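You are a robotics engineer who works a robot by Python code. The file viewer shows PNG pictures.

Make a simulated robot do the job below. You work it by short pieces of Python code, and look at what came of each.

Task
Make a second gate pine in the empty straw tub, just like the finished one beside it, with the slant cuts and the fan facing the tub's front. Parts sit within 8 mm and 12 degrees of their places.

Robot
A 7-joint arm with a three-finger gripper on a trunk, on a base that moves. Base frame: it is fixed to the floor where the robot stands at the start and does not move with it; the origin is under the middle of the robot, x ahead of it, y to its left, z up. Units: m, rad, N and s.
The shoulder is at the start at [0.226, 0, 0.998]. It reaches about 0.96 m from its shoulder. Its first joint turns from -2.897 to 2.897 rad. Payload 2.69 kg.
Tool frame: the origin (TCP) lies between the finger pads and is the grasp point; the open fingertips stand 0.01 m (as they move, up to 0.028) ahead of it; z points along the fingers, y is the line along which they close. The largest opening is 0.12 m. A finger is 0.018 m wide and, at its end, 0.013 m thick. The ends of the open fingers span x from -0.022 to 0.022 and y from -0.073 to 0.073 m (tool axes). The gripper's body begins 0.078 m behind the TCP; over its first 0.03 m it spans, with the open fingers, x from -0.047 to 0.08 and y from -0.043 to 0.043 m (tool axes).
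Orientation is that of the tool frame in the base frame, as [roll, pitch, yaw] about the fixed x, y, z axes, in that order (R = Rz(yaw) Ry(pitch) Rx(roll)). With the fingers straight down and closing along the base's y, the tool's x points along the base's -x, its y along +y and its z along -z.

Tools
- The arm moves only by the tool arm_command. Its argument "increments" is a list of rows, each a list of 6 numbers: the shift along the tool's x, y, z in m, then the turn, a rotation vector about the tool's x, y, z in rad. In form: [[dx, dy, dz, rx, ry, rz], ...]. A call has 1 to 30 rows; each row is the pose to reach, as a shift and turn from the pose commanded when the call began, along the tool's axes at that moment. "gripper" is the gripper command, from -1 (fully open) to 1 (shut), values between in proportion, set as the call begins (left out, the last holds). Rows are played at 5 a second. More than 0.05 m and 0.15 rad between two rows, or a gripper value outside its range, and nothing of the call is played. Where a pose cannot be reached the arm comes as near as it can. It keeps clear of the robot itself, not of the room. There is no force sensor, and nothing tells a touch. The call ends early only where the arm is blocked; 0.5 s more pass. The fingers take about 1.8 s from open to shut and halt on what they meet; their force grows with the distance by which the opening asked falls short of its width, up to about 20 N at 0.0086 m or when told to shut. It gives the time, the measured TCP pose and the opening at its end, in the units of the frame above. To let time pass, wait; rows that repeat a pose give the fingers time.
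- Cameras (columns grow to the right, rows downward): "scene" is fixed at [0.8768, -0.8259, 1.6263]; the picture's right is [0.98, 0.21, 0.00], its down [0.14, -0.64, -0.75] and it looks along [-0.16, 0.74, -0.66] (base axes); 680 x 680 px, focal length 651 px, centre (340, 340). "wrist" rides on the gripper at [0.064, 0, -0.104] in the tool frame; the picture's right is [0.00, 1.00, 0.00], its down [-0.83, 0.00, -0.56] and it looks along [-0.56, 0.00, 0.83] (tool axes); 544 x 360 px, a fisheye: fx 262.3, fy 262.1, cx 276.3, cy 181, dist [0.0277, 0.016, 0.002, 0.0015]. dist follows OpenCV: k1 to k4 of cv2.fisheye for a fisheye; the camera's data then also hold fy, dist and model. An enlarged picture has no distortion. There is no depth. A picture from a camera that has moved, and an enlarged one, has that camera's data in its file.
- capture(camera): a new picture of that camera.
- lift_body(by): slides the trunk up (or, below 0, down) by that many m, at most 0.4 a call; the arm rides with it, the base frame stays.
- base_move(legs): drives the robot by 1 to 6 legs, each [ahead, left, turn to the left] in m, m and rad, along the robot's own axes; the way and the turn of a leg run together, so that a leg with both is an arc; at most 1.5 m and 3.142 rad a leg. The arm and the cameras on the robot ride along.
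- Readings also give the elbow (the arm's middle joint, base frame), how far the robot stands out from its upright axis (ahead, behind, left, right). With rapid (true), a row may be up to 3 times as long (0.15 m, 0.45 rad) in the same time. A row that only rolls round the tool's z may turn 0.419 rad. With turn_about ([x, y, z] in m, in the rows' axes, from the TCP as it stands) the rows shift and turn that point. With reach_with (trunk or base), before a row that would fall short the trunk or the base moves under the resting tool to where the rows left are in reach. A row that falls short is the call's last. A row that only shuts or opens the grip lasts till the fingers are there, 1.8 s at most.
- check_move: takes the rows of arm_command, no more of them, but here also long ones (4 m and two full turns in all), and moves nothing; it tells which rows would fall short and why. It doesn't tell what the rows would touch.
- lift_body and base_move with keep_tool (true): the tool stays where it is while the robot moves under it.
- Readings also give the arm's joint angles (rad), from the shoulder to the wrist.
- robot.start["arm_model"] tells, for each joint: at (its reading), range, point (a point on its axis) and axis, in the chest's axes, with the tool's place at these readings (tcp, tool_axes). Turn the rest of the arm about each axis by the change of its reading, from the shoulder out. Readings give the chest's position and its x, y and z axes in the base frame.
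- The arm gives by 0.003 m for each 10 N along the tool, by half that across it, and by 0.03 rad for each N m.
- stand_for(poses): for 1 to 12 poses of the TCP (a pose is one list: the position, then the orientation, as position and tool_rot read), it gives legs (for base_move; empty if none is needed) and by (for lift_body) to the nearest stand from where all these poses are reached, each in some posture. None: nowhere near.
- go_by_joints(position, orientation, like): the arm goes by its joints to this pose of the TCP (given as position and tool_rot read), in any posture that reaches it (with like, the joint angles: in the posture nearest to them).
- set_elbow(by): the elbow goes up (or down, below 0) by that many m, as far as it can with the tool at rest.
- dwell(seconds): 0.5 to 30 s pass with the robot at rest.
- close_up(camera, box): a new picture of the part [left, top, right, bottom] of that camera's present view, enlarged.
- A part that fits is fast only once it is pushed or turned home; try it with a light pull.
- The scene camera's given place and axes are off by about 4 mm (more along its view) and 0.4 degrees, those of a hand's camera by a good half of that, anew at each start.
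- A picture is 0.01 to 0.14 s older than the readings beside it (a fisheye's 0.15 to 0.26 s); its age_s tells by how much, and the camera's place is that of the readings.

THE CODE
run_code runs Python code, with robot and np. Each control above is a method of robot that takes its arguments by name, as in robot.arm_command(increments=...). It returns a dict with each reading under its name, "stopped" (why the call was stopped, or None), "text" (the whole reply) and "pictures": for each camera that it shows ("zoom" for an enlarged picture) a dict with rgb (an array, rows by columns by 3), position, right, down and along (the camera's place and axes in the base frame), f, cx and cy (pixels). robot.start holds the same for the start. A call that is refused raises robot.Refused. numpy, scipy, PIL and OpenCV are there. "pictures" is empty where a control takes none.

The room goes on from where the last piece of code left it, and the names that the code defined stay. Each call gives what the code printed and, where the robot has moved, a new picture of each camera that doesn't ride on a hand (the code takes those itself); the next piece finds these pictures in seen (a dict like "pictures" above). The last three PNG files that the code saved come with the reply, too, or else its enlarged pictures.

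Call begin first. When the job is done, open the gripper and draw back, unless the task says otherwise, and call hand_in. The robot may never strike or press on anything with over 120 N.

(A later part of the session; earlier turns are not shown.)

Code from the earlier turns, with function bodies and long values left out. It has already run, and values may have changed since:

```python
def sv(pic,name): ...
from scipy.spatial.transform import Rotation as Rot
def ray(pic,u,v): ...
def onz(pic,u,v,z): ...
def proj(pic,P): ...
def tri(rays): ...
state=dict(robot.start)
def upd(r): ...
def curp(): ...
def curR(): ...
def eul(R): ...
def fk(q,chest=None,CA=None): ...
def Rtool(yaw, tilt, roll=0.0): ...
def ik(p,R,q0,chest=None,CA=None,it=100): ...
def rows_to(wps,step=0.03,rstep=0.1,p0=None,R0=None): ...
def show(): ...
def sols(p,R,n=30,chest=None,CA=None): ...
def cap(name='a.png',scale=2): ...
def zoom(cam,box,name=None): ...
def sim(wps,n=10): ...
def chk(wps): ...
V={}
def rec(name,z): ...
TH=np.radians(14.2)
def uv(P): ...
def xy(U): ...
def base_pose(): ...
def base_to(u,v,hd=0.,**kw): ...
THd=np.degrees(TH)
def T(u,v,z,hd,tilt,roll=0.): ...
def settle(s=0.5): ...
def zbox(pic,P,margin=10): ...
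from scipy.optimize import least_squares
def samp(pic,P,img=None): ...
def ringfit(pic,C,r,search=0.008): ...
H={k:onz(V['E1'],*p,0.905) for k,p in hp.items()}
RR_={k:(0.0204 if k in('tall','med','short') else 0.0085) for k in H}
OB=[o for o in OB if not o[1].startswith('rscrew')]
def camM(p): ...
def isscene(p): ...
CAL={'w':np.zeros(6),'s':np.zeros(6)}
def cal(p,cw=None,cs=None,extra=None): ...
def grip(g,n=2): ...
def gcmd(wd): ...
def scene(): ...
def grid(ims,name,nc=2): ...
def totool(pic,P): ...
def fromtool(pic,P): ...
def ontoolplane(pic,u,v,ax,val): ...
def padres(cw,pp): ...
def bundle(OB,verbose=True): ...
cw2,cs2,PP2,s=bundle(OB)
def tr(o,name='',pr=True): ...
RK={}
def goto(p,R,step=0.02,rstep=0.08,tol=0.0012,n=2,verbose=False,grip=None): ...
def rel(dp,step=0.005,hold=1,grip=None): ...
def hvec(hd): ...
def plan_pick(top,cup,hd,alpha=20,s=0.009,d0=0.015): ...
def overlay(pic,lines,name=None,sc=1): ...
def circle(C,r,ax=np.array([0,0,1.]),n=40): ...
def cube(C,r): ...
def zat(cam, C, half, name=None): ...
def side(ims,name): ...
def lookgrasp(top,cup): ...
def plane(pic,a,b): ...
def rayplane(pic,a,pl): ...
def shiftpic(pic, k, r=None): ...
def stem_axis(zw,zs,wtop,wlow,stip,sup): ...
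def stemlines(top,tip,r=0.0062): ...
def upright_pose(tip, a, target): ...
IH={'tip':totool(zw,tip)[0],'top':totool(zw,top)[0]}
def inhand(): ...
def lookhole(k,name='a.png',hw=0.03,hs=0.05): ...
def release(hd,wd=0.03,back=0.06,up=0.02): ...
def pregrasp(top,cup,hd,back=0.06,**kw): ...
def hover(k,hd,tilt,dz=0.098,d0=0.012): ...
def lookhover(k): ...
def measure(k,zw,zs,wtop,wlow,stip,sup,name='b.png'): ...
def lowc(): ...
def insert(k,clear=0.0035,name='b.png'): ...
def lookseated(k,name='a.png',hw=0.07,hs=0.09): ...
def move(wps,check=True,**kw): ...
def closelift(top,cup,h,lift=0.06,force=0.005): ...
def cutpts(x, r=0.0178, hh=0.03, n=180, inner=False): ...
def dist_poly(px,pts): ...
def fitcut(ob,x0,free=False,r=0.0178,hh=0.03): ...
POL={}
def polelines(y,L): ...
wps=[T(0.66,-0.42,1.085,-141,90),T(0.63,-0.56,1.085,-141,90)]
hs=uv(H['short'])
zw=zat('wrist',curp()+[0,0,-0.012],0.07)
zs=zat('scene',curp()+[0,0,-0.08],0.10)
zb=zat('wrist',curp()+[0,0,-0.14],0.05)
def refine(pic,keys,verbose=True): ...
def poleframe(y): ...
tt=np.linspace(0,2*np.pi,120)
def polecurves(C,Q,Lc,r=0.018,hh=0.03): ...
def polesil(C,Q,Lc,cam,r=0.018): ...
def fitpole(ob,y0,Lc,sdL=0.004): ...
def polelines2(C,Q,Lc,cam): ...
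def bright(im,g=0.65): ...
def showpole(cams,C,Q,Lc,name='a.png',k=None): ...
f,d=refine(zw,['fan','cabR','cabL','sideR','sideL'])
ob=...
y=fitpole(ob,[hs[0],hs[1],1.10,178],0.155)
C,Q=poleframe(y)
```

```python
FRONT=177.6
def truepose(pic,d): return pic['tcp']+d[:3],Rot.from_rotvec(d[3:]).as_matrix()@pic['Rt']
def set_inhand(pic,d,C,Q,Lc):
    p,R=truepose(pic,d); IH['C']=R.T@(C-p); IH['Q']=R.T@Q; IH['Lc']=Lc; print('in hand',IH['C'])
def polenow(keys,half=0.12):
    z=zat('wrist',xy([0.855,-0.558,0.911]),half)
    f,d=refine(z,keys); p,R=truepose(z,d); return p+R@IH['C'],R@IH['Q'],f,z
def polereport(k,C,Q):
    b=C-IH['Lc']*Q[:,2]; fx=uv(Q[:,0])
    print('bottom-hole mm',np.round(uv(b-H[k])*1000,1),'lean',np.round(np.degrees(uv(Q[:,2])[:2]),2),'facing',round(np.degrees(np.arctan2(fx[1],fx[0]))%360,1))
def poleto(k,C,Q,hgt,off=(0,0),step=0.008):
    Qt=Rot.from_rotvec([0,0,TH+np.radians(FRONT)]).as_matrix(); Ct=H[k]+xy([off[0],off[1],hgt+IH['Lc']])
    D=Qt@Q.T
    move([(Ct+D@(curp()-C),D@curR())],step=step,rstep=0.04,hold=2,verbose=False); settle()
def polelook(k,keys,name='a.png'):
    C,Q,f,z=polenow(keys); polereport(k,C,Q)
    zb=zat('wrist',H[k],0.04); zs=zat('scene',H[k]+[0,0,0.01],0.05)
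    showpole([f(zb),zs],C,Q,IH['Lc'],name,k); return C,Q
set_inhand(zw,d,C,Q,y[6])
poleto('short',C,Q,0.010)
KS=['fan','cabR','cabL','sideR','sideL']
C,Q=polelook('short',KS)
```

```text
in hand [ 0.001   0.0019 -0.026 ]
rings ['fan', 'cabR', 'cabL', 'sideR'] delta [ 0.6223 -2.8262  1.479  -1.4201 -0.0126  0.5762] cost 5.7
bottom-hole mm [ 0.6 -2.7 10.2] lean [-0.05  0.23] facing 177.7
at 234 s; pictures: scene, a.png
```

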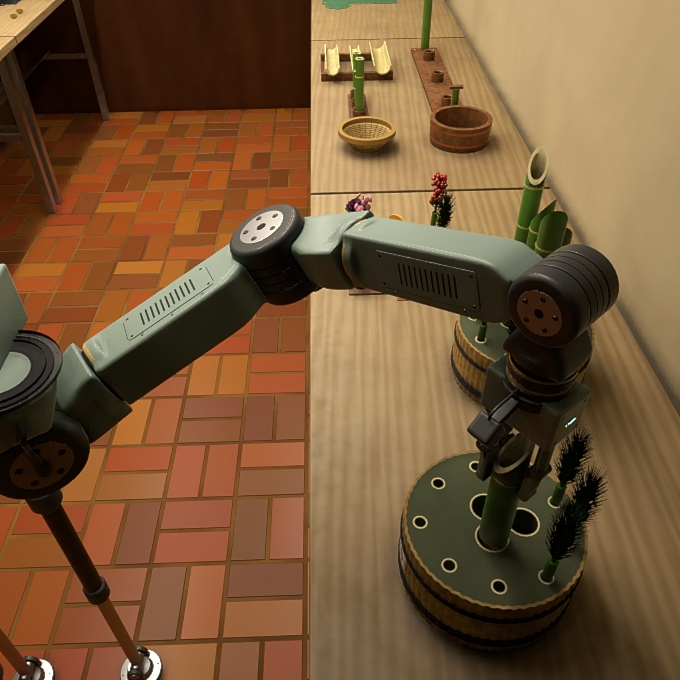

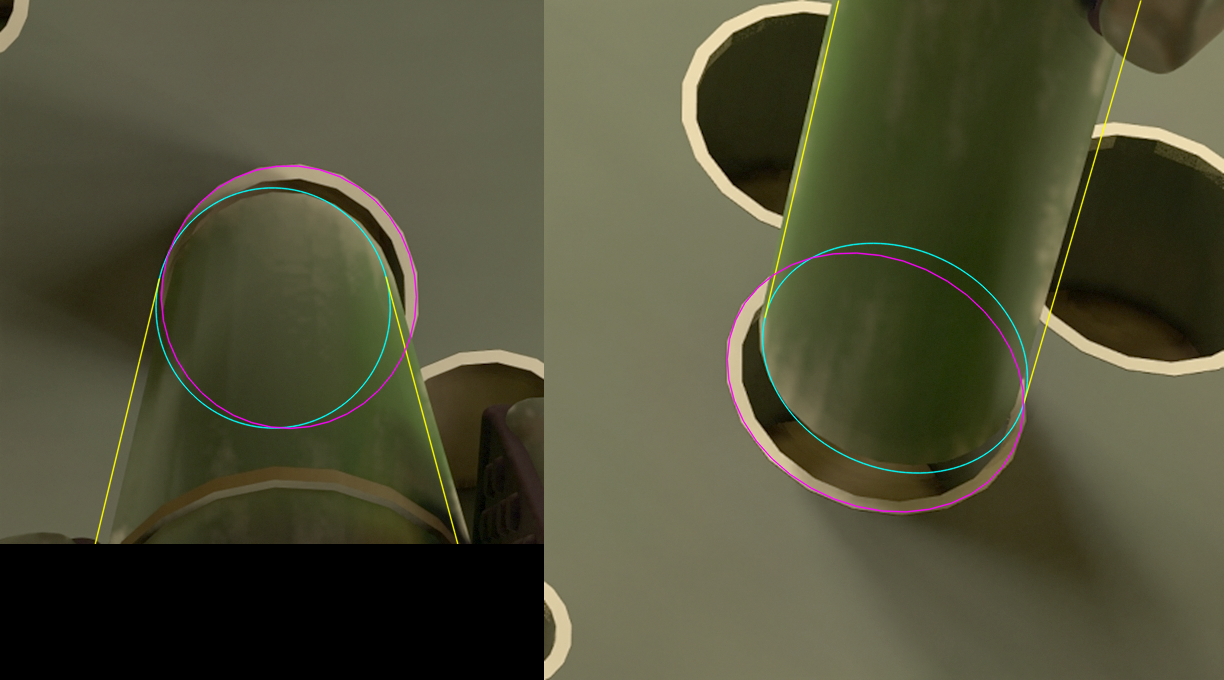

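```python
rel(xy([-0.0006,0.0021,-0.003]),hold=2); settle()
C,Q=polelook('short',KS)
```

```text
rings ['fan', 'cabR', 'cabL', 'sideR'] delta [ 0.9011 -0.9786  0.9184 -0.4009 -0.3179  0.515 ] cost 1.4
bottom-hole mm [2.  0.2 6.3] lean [-0.08  0.18] facing 177.7
at 235 s; pictures: scene, a.png
```

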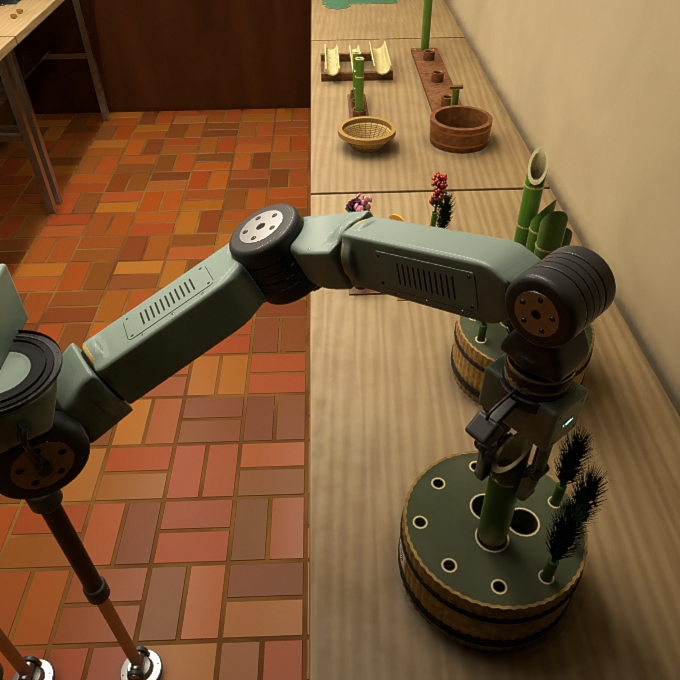

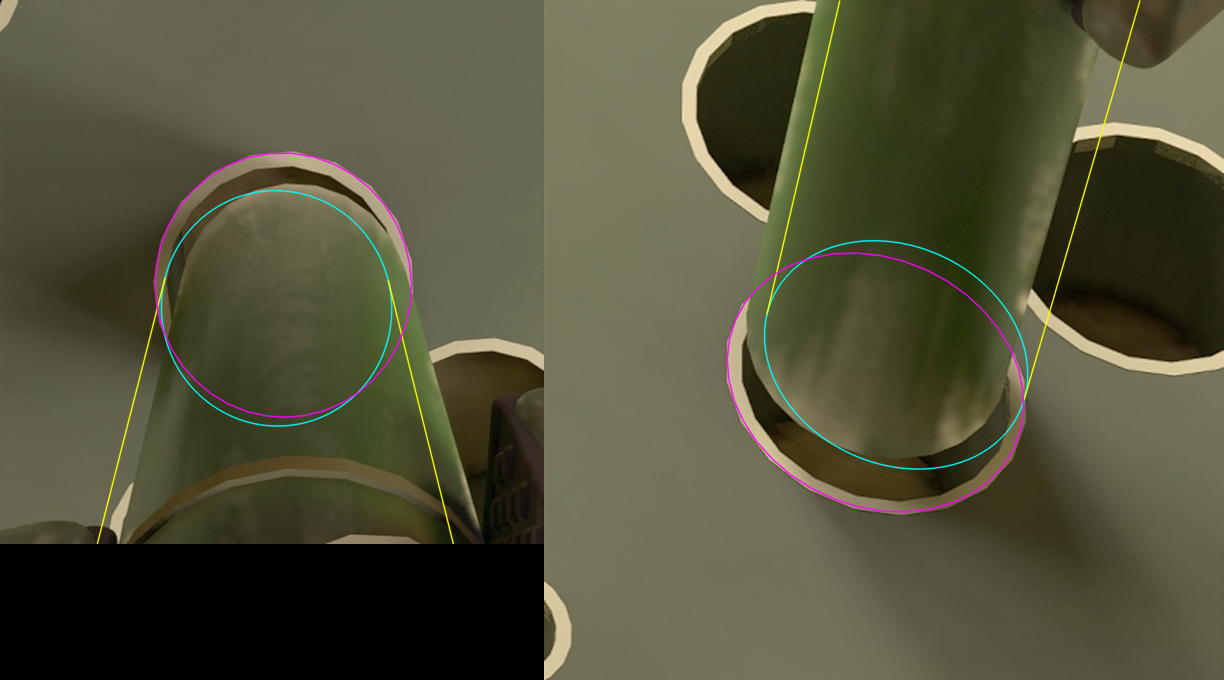

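```python
seenk=set();A=[]
for n,pic in V.items():
    if isscene(pic): continue
    kx=tuple(np.round(pic['position'],4))
    if kx in seenk and n not in('G30z','G0z'): continue
    seenk.add(kx)
    o=totool(pic,pic['position'])[0]; M=pic['Rt'].T@camM(pic); A.append(np.r_[o,M.ravel()])
    print(n,np.round(o*1000,1),np.round(M[:,2],4),np.round(M[:,0],4))
A=np.array(A); print(np.median(A,0))
r1=robot.capture(camera='wrist'); print(r1['pictures']['wrist']['position'],curp()+curR()@np.array([0.064,0,-0.104]))
r1=robot.capture(camera='wrist'); print(r1['pictures']['wrist']['position'])
```

```text
W1 [  62.3   -1.1 -102.2] [-0.5556  0.0053  0.8315] [ 0.0037  1.     -0.0039]
W2 [  64.5   -0.9 -102.6] [-0.5568  0.0018  0.8306] [0.0056 1.     0.0016]
W3 [  63.1   -0.5 -104.5] [-0.5548  0.0033  0.832 ] [ 0.0047  1.     -0.0008]
W4 [  63.2   -1.2 -104.2] [-0.5553  0.0014  0.8316] [0.0038 1.     0.0009]
W5 [  64.4   -0.7 -103.6] [-0.5566  0.0027  0.8309] [ 0.0046  1.     -0.0001]
W6 [  63.4    0.  -103.5] [-0.5557  0.0001  0.8313] [0.0055 1.     0.0035]
CW0 [  64.    0. -104.] [-0.5571  0.0046  0.8305] [ 0.0022  1.     -0.004 ]
CW1 [  63.2   -0.6 -105.7] [-0.5546  0.0042  0.8322] [ 0.0055  1.     -0.0015]
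CW2 [  64.6   -1.  -105.4] [-0.5569  0.0025  0.8306] [ 0.0042  1.0001 -0.0002]
CW3 [  64.2   -0.  -103.9] [-0.5565  0.0035  0.8309] [ 0.0042  1.     -0.0014]
CW4 [  65.6   -1.1 -104.5] [-0.5576  0.0047  0.8301] [ 0.0042  1.     -0.0029]
G60 [  63.9   -2.1 -103.4] [-0.5555  0.0028  0.8315] [0.0053 1.0001 0.0001]
G0z [  63.8   -1.5 -103.5] [-0.554  -0.0017  0.8324] [0.0018 1.0001 0.0032]
G30z [  63.9   -2.2 -103.4] [-0.5551  0.004   0.8317] [ 0.0045  1.0001 -0.0018]
A0 [  63.3   -0.4 -105.1] [-0.5555  0.0015  0.8316] [0.0033 1.     0.0004]
B0 [  64.9    0.1 -104.3] [-0.5595  0.0033  0.8289] [ 0.0039  1.     -0.0015]
PA [  64.1   -1.5 -102.6] [-0.5572  0.0028  0.8304] [ 0.0048  1.     -0.0003]
PAs [  64.    -1.5 -102.6] [-0.5574  0.0029  0.8303] [ 0.0048  1.     -0.0004]
PB [  63.3    1.2 -104.3] [-0.5551  0.0045  0.8318] [ 0.0052  1.     -0.0019]
[ 0.0639 -0.0009 -0.1039  0.0045 -0.8314 -0.5557  1.      0.0034  0.0029 -0.0004 -0.5557  0.8313]
[ 0.9207 -0.4039  1.1502] [ 0.9212 -0.4048  1.1506]
[ 0.9207 -0.4039  1.1502]
at 235 s; pictures: none, as the robot has not moved
```

```python
Am=np.mean(A,0); MO=Am[:3]; U_,_,Vt=np.linalg.svd(Am[3:].reshape(3,3)); MM=U_@Vt; print(MO)
def fixtool(pic):
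    if not isscene(pic):
        U_,_,Vt=np.linalg.svd(camM(pic)); Rt=(U_@Vt)@MM.T; pic['Rt']=Rt; pic['tcp']=np.array(pic['position'])-Rt@MO
    return pic
for n in V: fixtool(V[n])
_zat=zat
def zat(cam,C,half,name=None): return fixtool(_zat(cam,C,half,name))
_rec=rec
def rec(name,z): return fixtool(_rec(name,z))
Hold=dict(H)
cw3,cs3,PP3,s=bundle(OB,verbose=False)
print({k:np.round(uv(PP3[k]-Hold[k])*1000,1) for k in ('fan','tall','pR2')}, uv(PP3['cup00']-PP2['cup00'])*1000)
CAL['w'],CAL['s']=cw3,cs3
for k in H: H[k]=PP3[k]
ZT=H['fan'][2]; print(ZT)
# refit the held pole from the earlier hover pictures
raws=[zw,zb,zs]
fixtool(zw);fixtool(zb)
f,d=refine(zw,KS)
ob=[(f(zw),ob[0][1]),(f(zb),ob[1][1]),(cal(zs),ob[2][1])]
y=fitpole(ob,[hs[0],hs[1],1.10,178],0.155); C,Q=poleframe(y); set_inhand(zw,d,C,Q,y[6])
C,Q=polelook('short',KS)
```

```text
[ 0.0639 -0.0008 -0.1039]
cost 57.75975295505003 315
wrist [ 1.7687 -0.9648  3.0188 -0.2945  0.9516 -4.0839] [0.2295 0.4939 0.8581 1.0731 1.2956 1.2523]
scene [-2.639   1.2147 11.9839 -2.1356 -1.6818 10.9503] [1.4967 1.6153 2.3023 1.5309 1.533  1.413 ]
pad [ 0.0165  0.0275 -0.019 ] [-9.1263 -0.2213 -8.0123  0.3769  5.2892 -1.9332  4.2766  3.818  10.6308 -1.4905  8.4219 -0.799  -3.8119 -1.5177 -5.3239  4.9602  9.2404 -2.3489
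  7.7351 -1.539  -2.0378 -2.9316 -9.749   3.3619]
{'fan': array([ 0.6,  1. , -0. ]), 'tall': array([ 0.6,  0.9, -0. ]), 'pR2': array([ 0.6,  0.9, -0. ])} [ 0.6213  1.0831 -0.1828]
0.911400089054215
rings ['fan', 'cabR', 'cabL', 'sideR'] delta [-0.4755 -0.3152  0.9819 -0.109   0.4516  1.9069] cost 1.3
centre [ 0.8348 -0.5796  1.1028] facing 178.2 lean deg [-0.7173  1.0275] Lc 0.156 sd [0.0004 0.0003 0.0004 0.8639 0.0028 0.0026 0.0007] cost 19.7 45
in hand [ 0.0029  0.0013 -0.0265]
rings ['fan', 'cabR', 'cabL', 'sideR'] delta [ 0.3801  0.7567  1.0818  0.4041 -0.0187  0.293 ] cost 1.0
bottom-hole mm [-0.6  1.7  6.8] lean [-0.15 -0.06] facing 177.3
at 235 s; pictures: a.png
```

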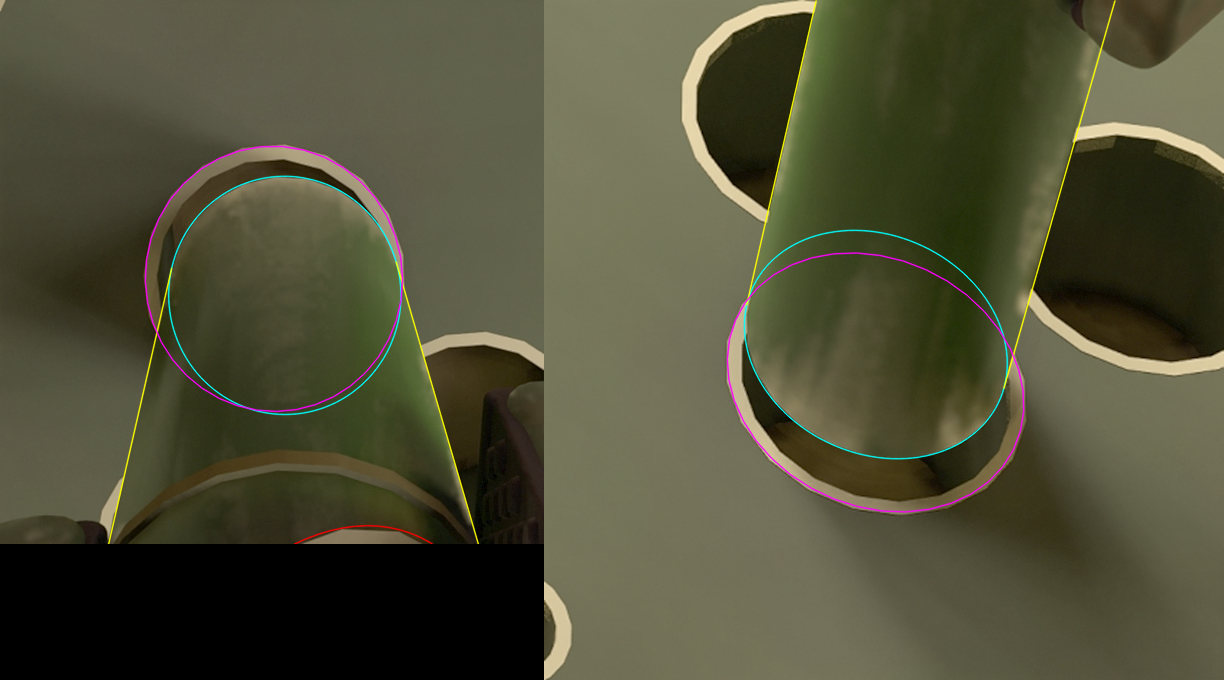

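```python
def polecentre(k,keys,tol=0.0007,n=3):
    for i in range(n):
        C,Q,f,z=polenow(keys); polereport(k,C,Q); e=C-IH['Lc']*Q[:,2]-H[k]; e[2]=0
        if np.linalg.norm(e)<tol: return True
        rel(-e,hold=2); settle()
    C,Q,f,z=polenow(keys); polereport(k,C,Q); e=C-IH['Lc']*Q[:,2]-H[k]
    return np.linalg.norm(e[:2])<0.001
ok=polecentre('short',KS); print(ok)
if ok:
    rel([0,0,-0.018],step=0.003,hold=2); settle(); print(state['opening'])
C,Q=polelook('short',KS)
```

```text
rings ['fan', 'cabR', 'cabL', 'sideR'] delta [ 0.3793  0.7555  1.0833  0.4062 -0.0176  0.2755] cost 1.0
bottom-hole mm [-0.6  1.7  6.8] lean [-0.15 -0.06] facing 177.3
rings ['fan', 'cabR', 'cabL', 'sideR'] delta [-0.6976  0.6548  1.1656  0.4891  0.6857  0.6987] cost 1.4
bottom-hole mm [ 0.3 -0.4  6.7] lean [-0.28  0.  ] facing 177.2
True
0.0353
rings ['fan', 'cabR', 'cabL', 'sideR'] delta [ 0.104   0.3098 -0.0628  0.1447 -0.1269  1.5104] cost 0.4
bottom-hole mm [ -0.1  -0.7 -11.1] lean [-0.17 -0.02] facing 177.2
at 239 s; pictures: scene, a.png
```

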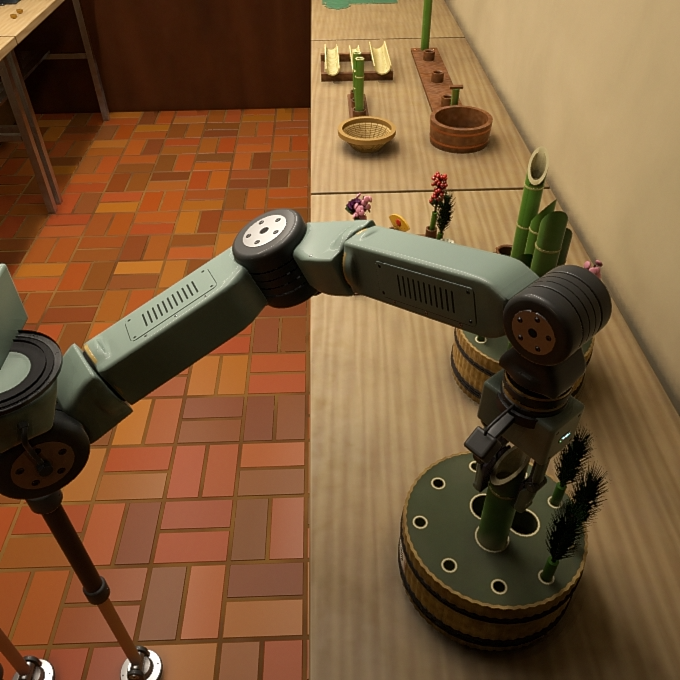

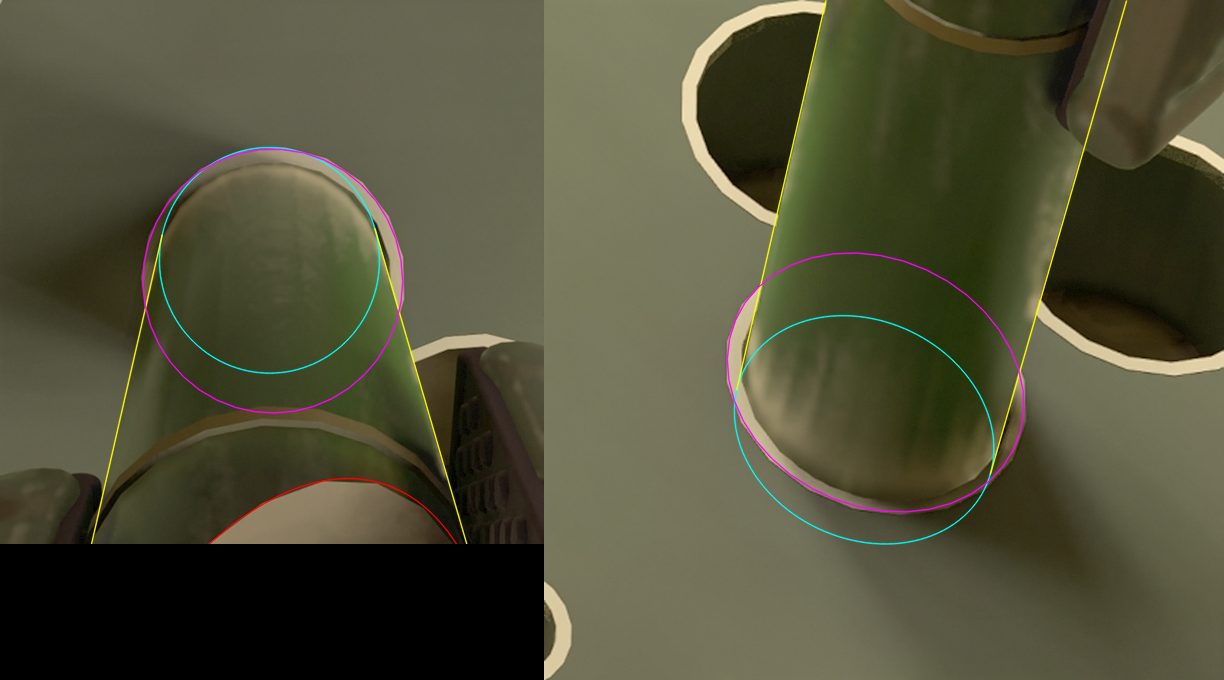

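```python
rel([0,0,-0.025],step=0.003,hold=2); settle(); print(state['opening'])
C,Q=polelook('short',KS,'b.png'); print('centre z',C[2])
assert abs(C[2]-1.031)<0.003
grip(gcmd(0.040),n=3); grip(gcmd(0.050),n=2); settle()
rel([0,0,0.10],step=0.012); settle()
z=zat('wrist',xy([0.85,-0.57,0.96]),0.13); zs=zat('scene',xy([0.85,-0.57,0.99]),0.11)
f,d=refine(z,KS)
def ideal(k,zc): return H[k]+[0,0,zc-ZT],Rot.from_rotvec([0,0,TH+np.radians(FRONT)]).as_matrix()
Ci,Qi=ideal('short',1.030); showpole([f(z),zs],Ci,Qi,1.030-ZT,'a.png')
```

```text
0.0353
rings ['fan', 'cabR', 'cabL', 'sideR'] delta [-0.455  -0.1792  0.3995  0.1427  0.3837 -1.41  ] cost 0.6
bottom-hole mm [ -0.4   0.6 -35.4] lean [-0.21  0.02] facing 177.3
centre z 1.032060258762618
rings ['fan', 'cabR', 'cabL', 'sideR'] delta [ 0.3728 -0.2155  0.2518 -0.0524 -0.2092  0.4018] cost 0.2
at 247 s; pictures: scene, b.png, a.png
```

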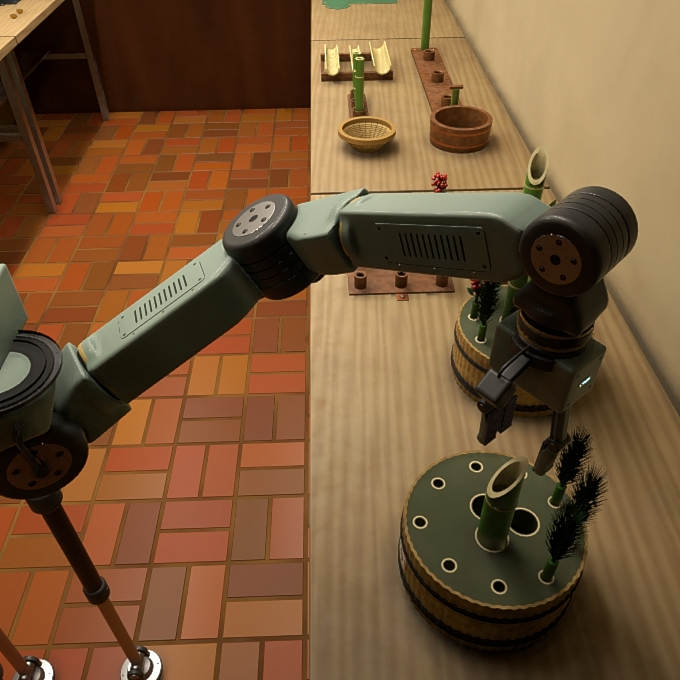

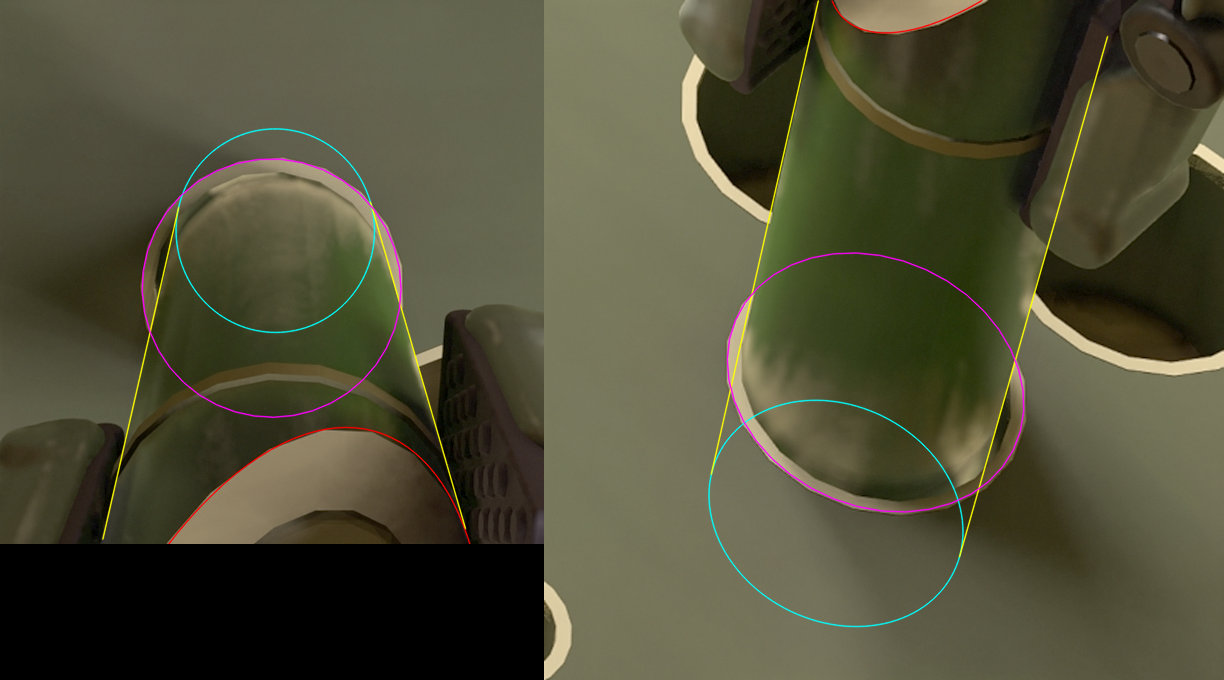

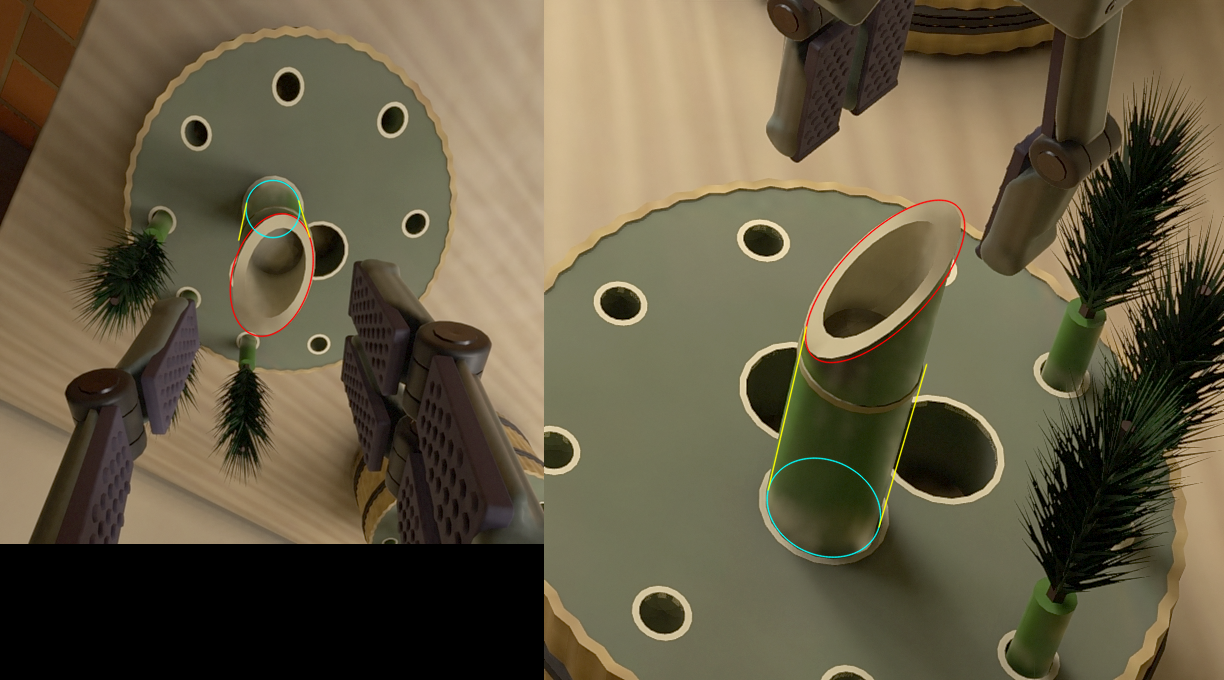

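```python
for k in POL: POL[k][:2]+=[0.0006,0.001]
for k in RK: RK[k]=RK[k]+xy([0.0006,0.001,0])
LL=sum([polelines(POL[k],0) for k in POL],[])
base_to(-0.10,-0.495)
p=curp(); wps=[(p,Rtool(-50+THd,90)),(p,Rtool(36.8+THd,90))]; sim(wps)
move(wps,rstep=0.14,grip=gcmd(0.052))
base_to(-0.10,0.07); print(uv(curp()))
base_to(0.23,0.07); print(uv(curp()))
ym=POL['med']
wps=[T(ym[0],ym[1],1.095,36.8,90)]
sim(wps); goto(*wps[0],verbose=True,n=1); settle(); show()
zw=zat('wrist',xy([ym[0],ym[1],1.03]),0.085); zs=zat('scene',xy([ym[0],ym[1]+0.03,1.1]),0.13)
side([overlay(zw,LL),overlay(zs,LL)],'a.png')
```

```text
base uv [-0.1009 -0.4959  0.    ] -0.07064697695132481 stopped None
[-0.5656  2.1352  1.4888  1.2206  1.0536  1.8222  0.126 ] 0.0 [ 0.4773 -0.2548  1.2333]
[-0.5675  2.1642  1.5295  1.2204  1.0155  1.7971 -1.3737] 0.0001 [ 0.4736 -0.258   1.2408]
err mm [ 0.  -0.6  1.9] deg [-0.0929  0.3403 -0.0646]
t 254.6 p [ 0.7944 -0.3932  1.1063] rot [-3.138  0.005  0.889] open 0.052 q [-0.55   2.098  1.44   1.203  1.101  1.866 -1.401] elbow [0.4796, -0.2551, 1.2216] base [0.0276, -0.5077, 0.246]
base uv [-0.0986  0.068   0.    ] -0.2485238188306681 stopped None
[ 0.6764 -0.016   1.1053]
base uv [0.2304 0.0694 0.    ] -0.4903236526518147 stopped None
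[ 1.0039 -0.0169  1.1055]
[-0.4891  2.0624  1.5007  1.0273  1.1709  1.8722 -1.2682] 0.0001 [0.6861 0.3617 1.2104]
goto err mm [ 0.4 -0.6  0.2] deg [ 0.11 -0.13 -0.01]
t 264.8 p [1.0141 0.2659 1.0954] rot [ 3.139 -0.003  0.89 ] open 0.0519 q [-0.483  2.063  1.503  1.018  1.173  1.871 -1.264] elbow [0.6834, 0.3601, 1.2118] base [0.207, 0.1259, 0.241]
at 265 s; pictures: scene, a.png
```

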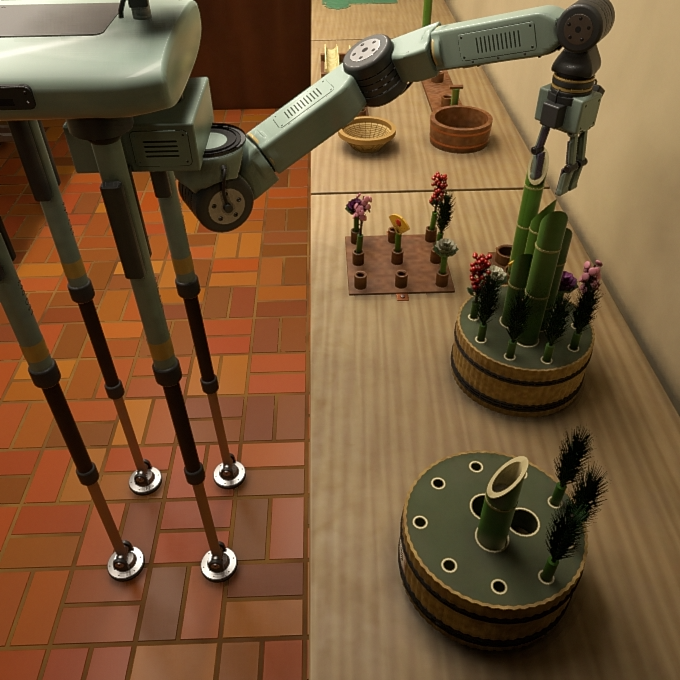

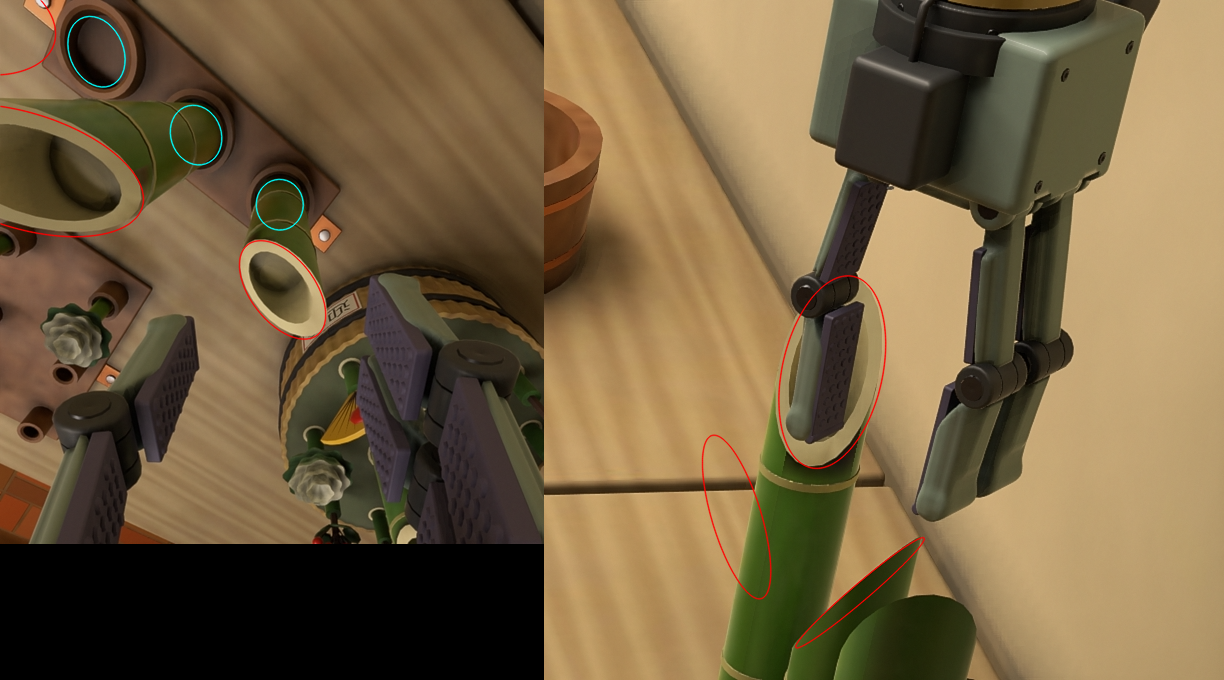

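```python
goto(*T(ym[0],ym[1],1.03,36.8,90),step=0.01,n=0)
goto(*T(ym[0],ym[1],0.987,36.8,90),step=0.008,verbose=True,n=1); settle(); show()
zw=zat('wrist',xy([ym[0],ym[1],0.98]),0.08); zs=zat('scene',xy([ym[0],ym[1]+0.03,1.06]),0.11)
side([overlay(zw,LL[4:]),overlay(zs,LL[2:])],'a.png')
```

```text
goto err mm [-0.4 -2.   0.4] deg [ 0.36 -0.1  -0.01]
t 269.4 p [1.0134 0.2647 0.9873] rot [-3.139 -0.006  0.89 ] open 0.052 q [-0.576  1.937  1.557  1.269  1.23   1.693 -1.367] elbow [0.6835, 0.3987, 1.1684] base [0.207, 0.1259, 0.241]
at 269 s; pictures: scene, a.png
```

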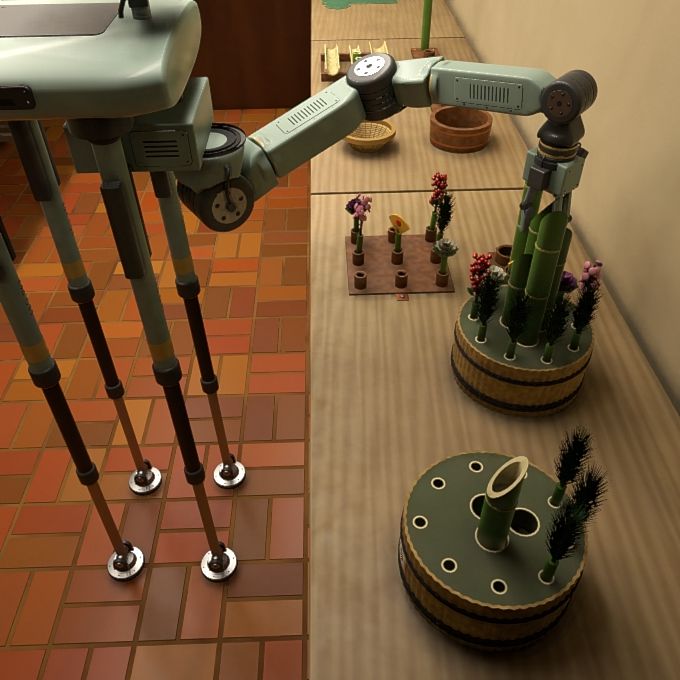

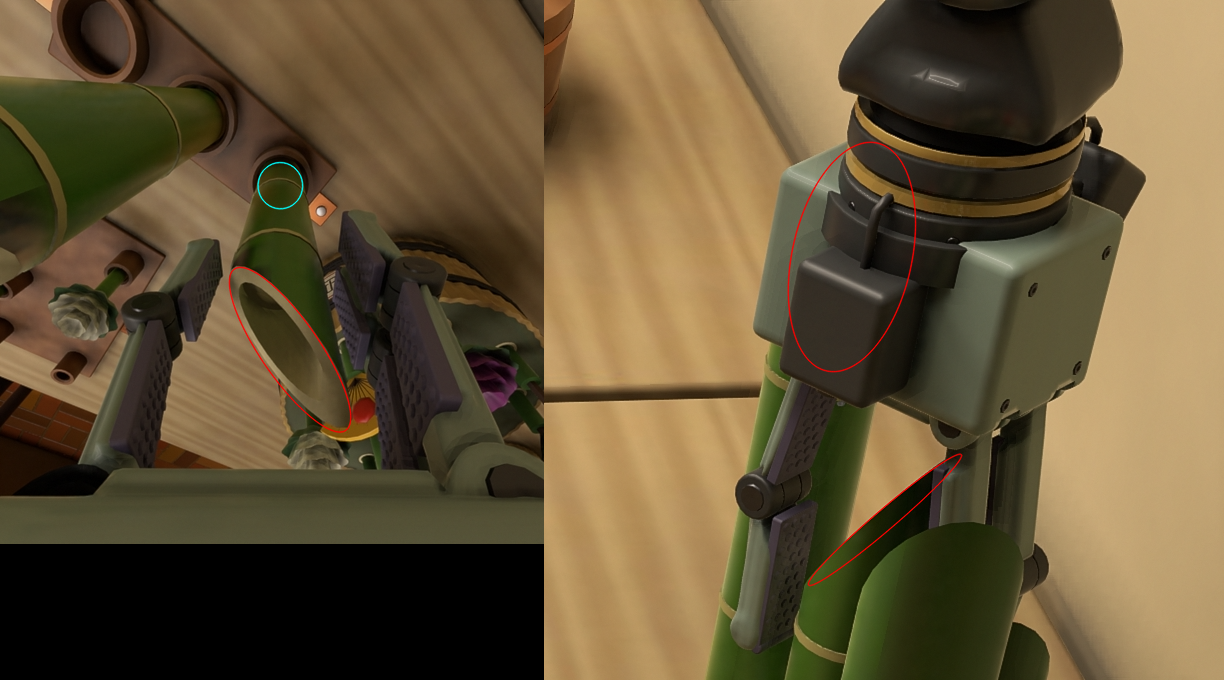

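```python
e=totool(zw,xy(ym[:3]))[0]; print(e)
if np.hypot(e[0],e[1])>0.001: rel(curR()@np.array([e[0],e[1],0]),hold=2)
grip(gcmd(0.041)); grip(gcmd(0.026),n=4); settle(); print(state['opening'])
z1=zat('wrist',xy([ym[0],ym[1],0.98]),0.065)
rel([0,0,0.035],step=0.006); settle(); print(state['opening'])
rel(xy([-0.004,-0.008,0.03]),step=0.01); settle(); print(state['opening'])
z2=zat('wrist',curp()+[0,0,-0.007],0.065); zs=zat('scene',curp(),0.16)
side([overlay(z1,LL[4:]),z2['rgb'],overlay(zs,LL[2:4])],'a.png')
```

```text
[ 0.0011 -0.0011 -0.0282]
0.0354
0.0354
0.0354
at 277 s; pictures: scene, a.png
```

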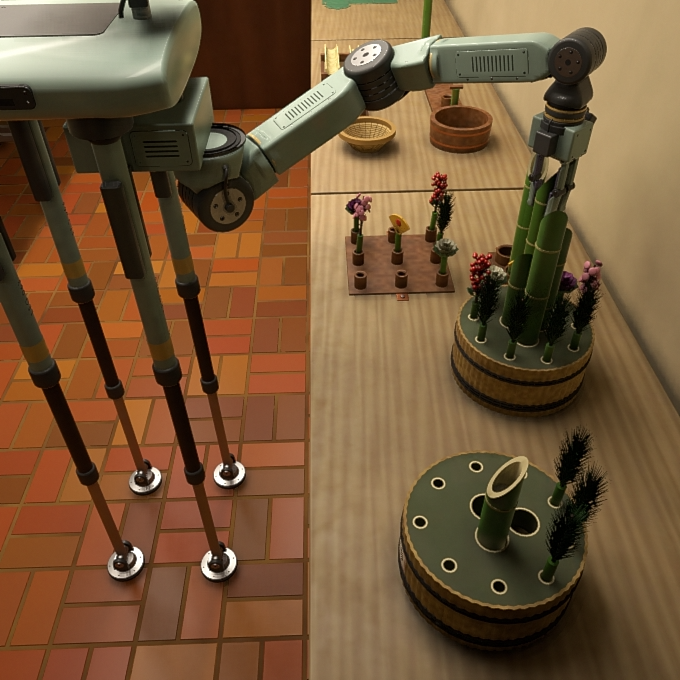

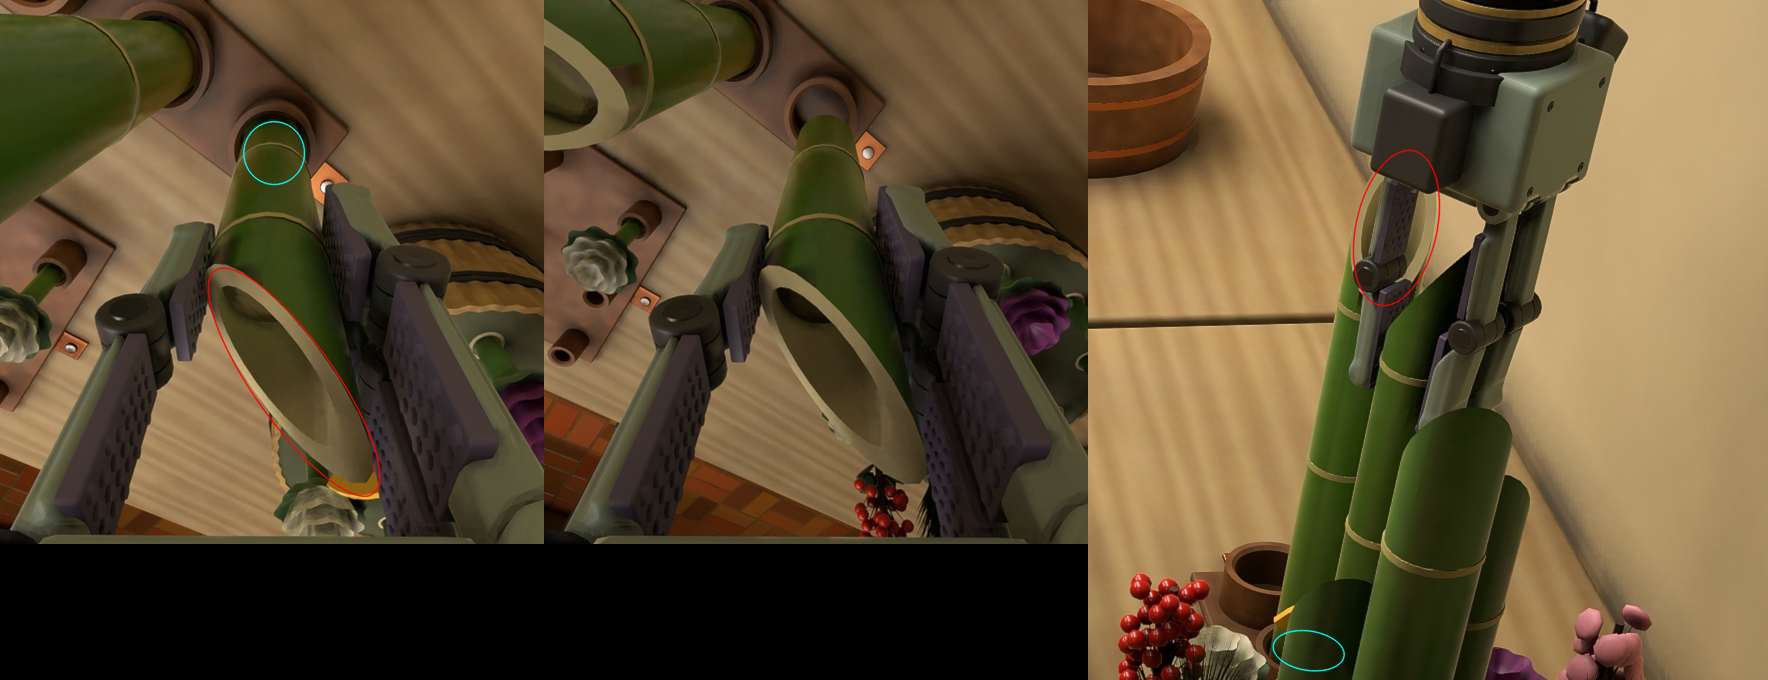

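```python
wps=[T(1.03,0.0,1.10,36.8,90),T(1.01,0.0,1.115,36.8,90)]
sim(wps); move(wps,step=0.015)
base_to(-0.10,0.07); print(uv(curp()))
base_to(-0.10,-0.46); print(uv(curp()))
wps=[T(0.68,-0.52,1.118,87.6,90)]; sim(wps); move(wps,rstep=0.12)
base_to(0.04,-0.46); print(uv(curp()))
hm=uv(H['med'])
goto(*T(hm[0]-0.004,hm[1]+0.012,1.118,87.6,90),verbose=True,n=0,step=0.01); settle(); show()
zw=zat('wrist',curp()+[0,0,-0.012],0.07); zs=zat('scene',curp()+[0,0,-0.07],0.12)
zb=zat('wrist',curp()+[0,0,-0.17],0.055)
side([bright(zw['rgb']),bright(zb['rgb']),bright(zs['rgb'])],'a.png')
```

```text
[-0.5247  2.0808  1.4764  1.1137  1.1376  1.8642 -1.3293] 0.0 [0.6769 0.3683 1.2171]
[-0.5693  2.109   1.4395  1.1763  1.103   1.8763 -1.3673] 0.0 [0.664  0.3752 1.2269]
err mm [ 0.0602 -0.5605  0.6   ] deg [-0.1996  0.1177  0.1079]
t 278.7 p [0.9792 0.2472 1.1156] rot [3.141 0.004 0.892] open 0.0354 q [-0.562  2.11   1.443  1.164  1.103  1.88  -1.363] elbow [0.6638, 0.3757, 1.2259] base [0.207, 0.1258, 0.241]
base uv [-0.1005  0.0697  0.    ] -0.4375112960455785 stopped None
[0.6807 0.0015 1.1167]
base uv [-0.0971 -0.463   0.    ] 0.15862609718167414 stopped None
[ 0.6855 -0.522   1.1156]
[-0.5877  2.1642  1.5033  1.1822  1.03    1.8376 -2.2156] 0.0001 [ 0.464  -0.2192  1.2409]
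err mm [-0.8827 -0.3974  1.3   ] deg [ 0.2663 -0.1549 -0.1004]
t 288.2 p [ 0.7859 -0.3377  1.1193] rot [ 3.138 -0.004  1.775] open 0.0354 q [-0.579  2.112  1.422  1.185  1.107  1.885 -2.246] elbow [0.473, -0.2138, 1.2266] base [0.0191, -0.4742, 0.252]
base uv [ 0.0392 -0.4589  0.    ] 0.029405805532140134 stopped None
[ 0.8145 -0.5197  1.1187]
goto err mm [0.9 2.6 2.3] deg [ 0.06 -0.02  0.19]
t 291.2 p [ 0.9421 -0.2987  1.1205] rot [ 3.141 -0.001  1.78 ] open 0.0354 q [-0.496  2.101  1.47   1.049  1.141  1.906 -2.187] elbow [0.6224, -0.2003, 1.2259] base [0.1521, -0.4331, 0.25]
at 291 s; pictures: scene, a.png
```

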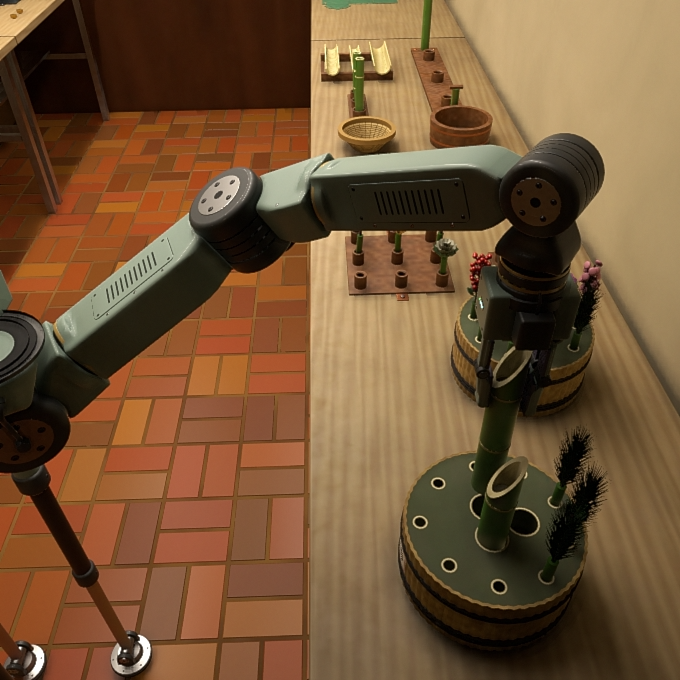

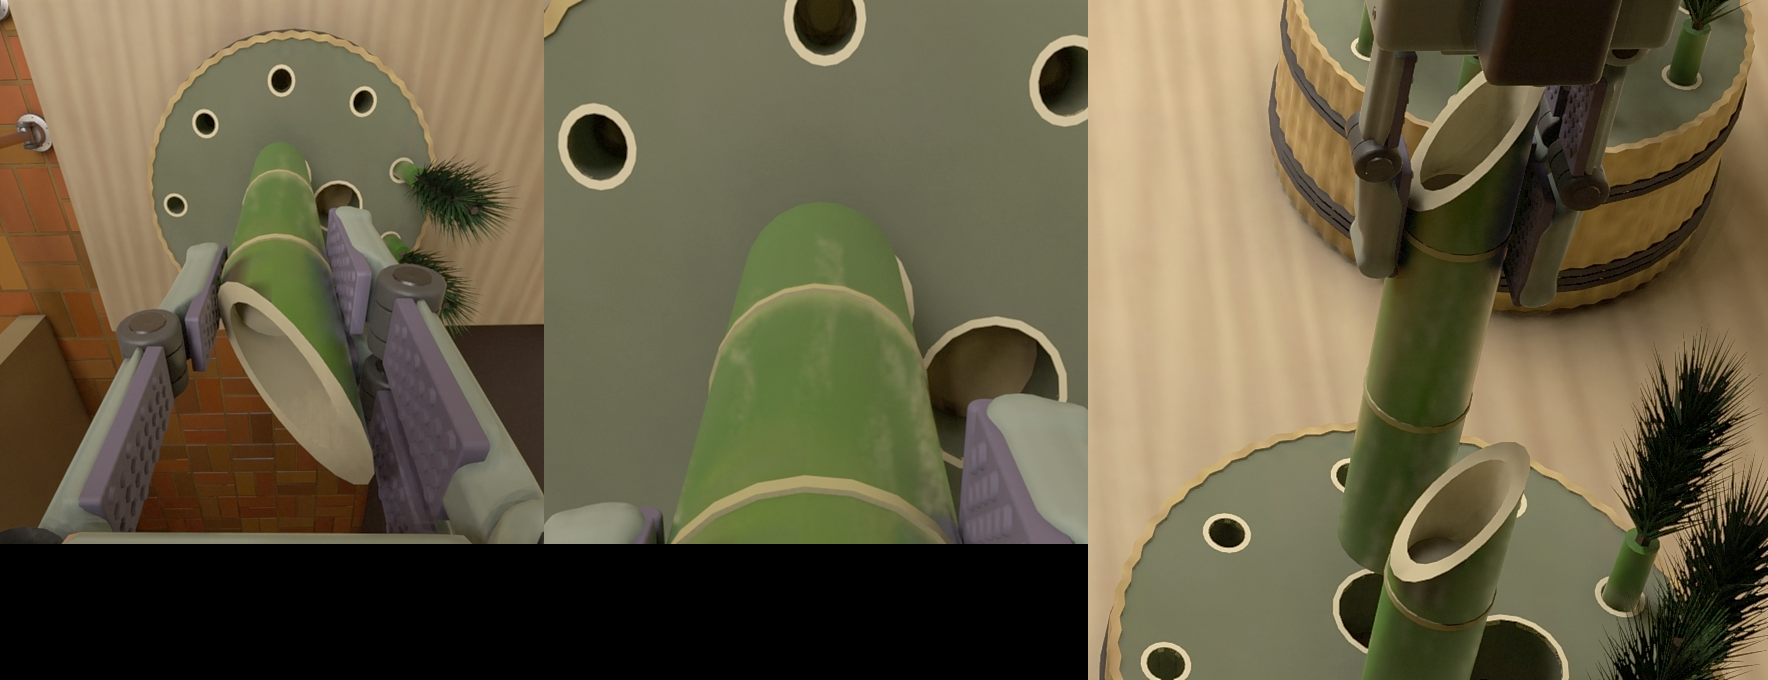

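```python
KM=['fan','cabL','sideL','pL2','tall']
f,d=refine(zw,KM)
ob=[(f(zw),{'cut':[(219,297),(229,282),(252,285),(290,313),(330,360),(360,415),(374,462),(367,481),(345,478),(300,445),(258,392),(230,340)]}),
(f(zb),{'bot':[(203,255),(218,225),(246,207),(280,202),(312,210),(338,232),(352,258)],'side':[(192,305),(140,505),(365,315),(398,445)]}),
(cal(zs),{'side':[(300,315),(256,505),(410,330),(379,420)],'bot':[(251,535),(262,558),(282,570)],'cut':[(319,190),(324,208),(345,210),(385,190),(425,150),(445,115),(335,145),(365,98)]})]
y=fitpole(ob,[hm[0],hm[1]+0.012,1.15,178],0.206,0.002)
C,Q=poleframe(y); set_inhand(zw,d,C,Q,y[6]); polereport('med',C,Q)
showpole([o[0] for o in ob],C,Q,y[6],k='med')
```

```text
rings ['fan', 'cabL', 'sideL', 'pL2'] delta [-0.364  -0.8872  0.6759 -0.6825  0.2922 -0.7414] cost 0.9
centre [ 0.8407 -0.5212  1.1483] facing 179.5 lean deg [-0.0399  0.2907] Lc 0.2056 sd [0.0002 0.0003 0.0005 1.0066 0.0017 0.0018 0.0007] cost 30.2 41
in hand [ 0.0012  0.0007 -0.0278]
bottom-hole mm [-2.2 12.7 31.3] lean [-0.04  0.29] facing 179.5
at 291 s; pictures: a.png
```

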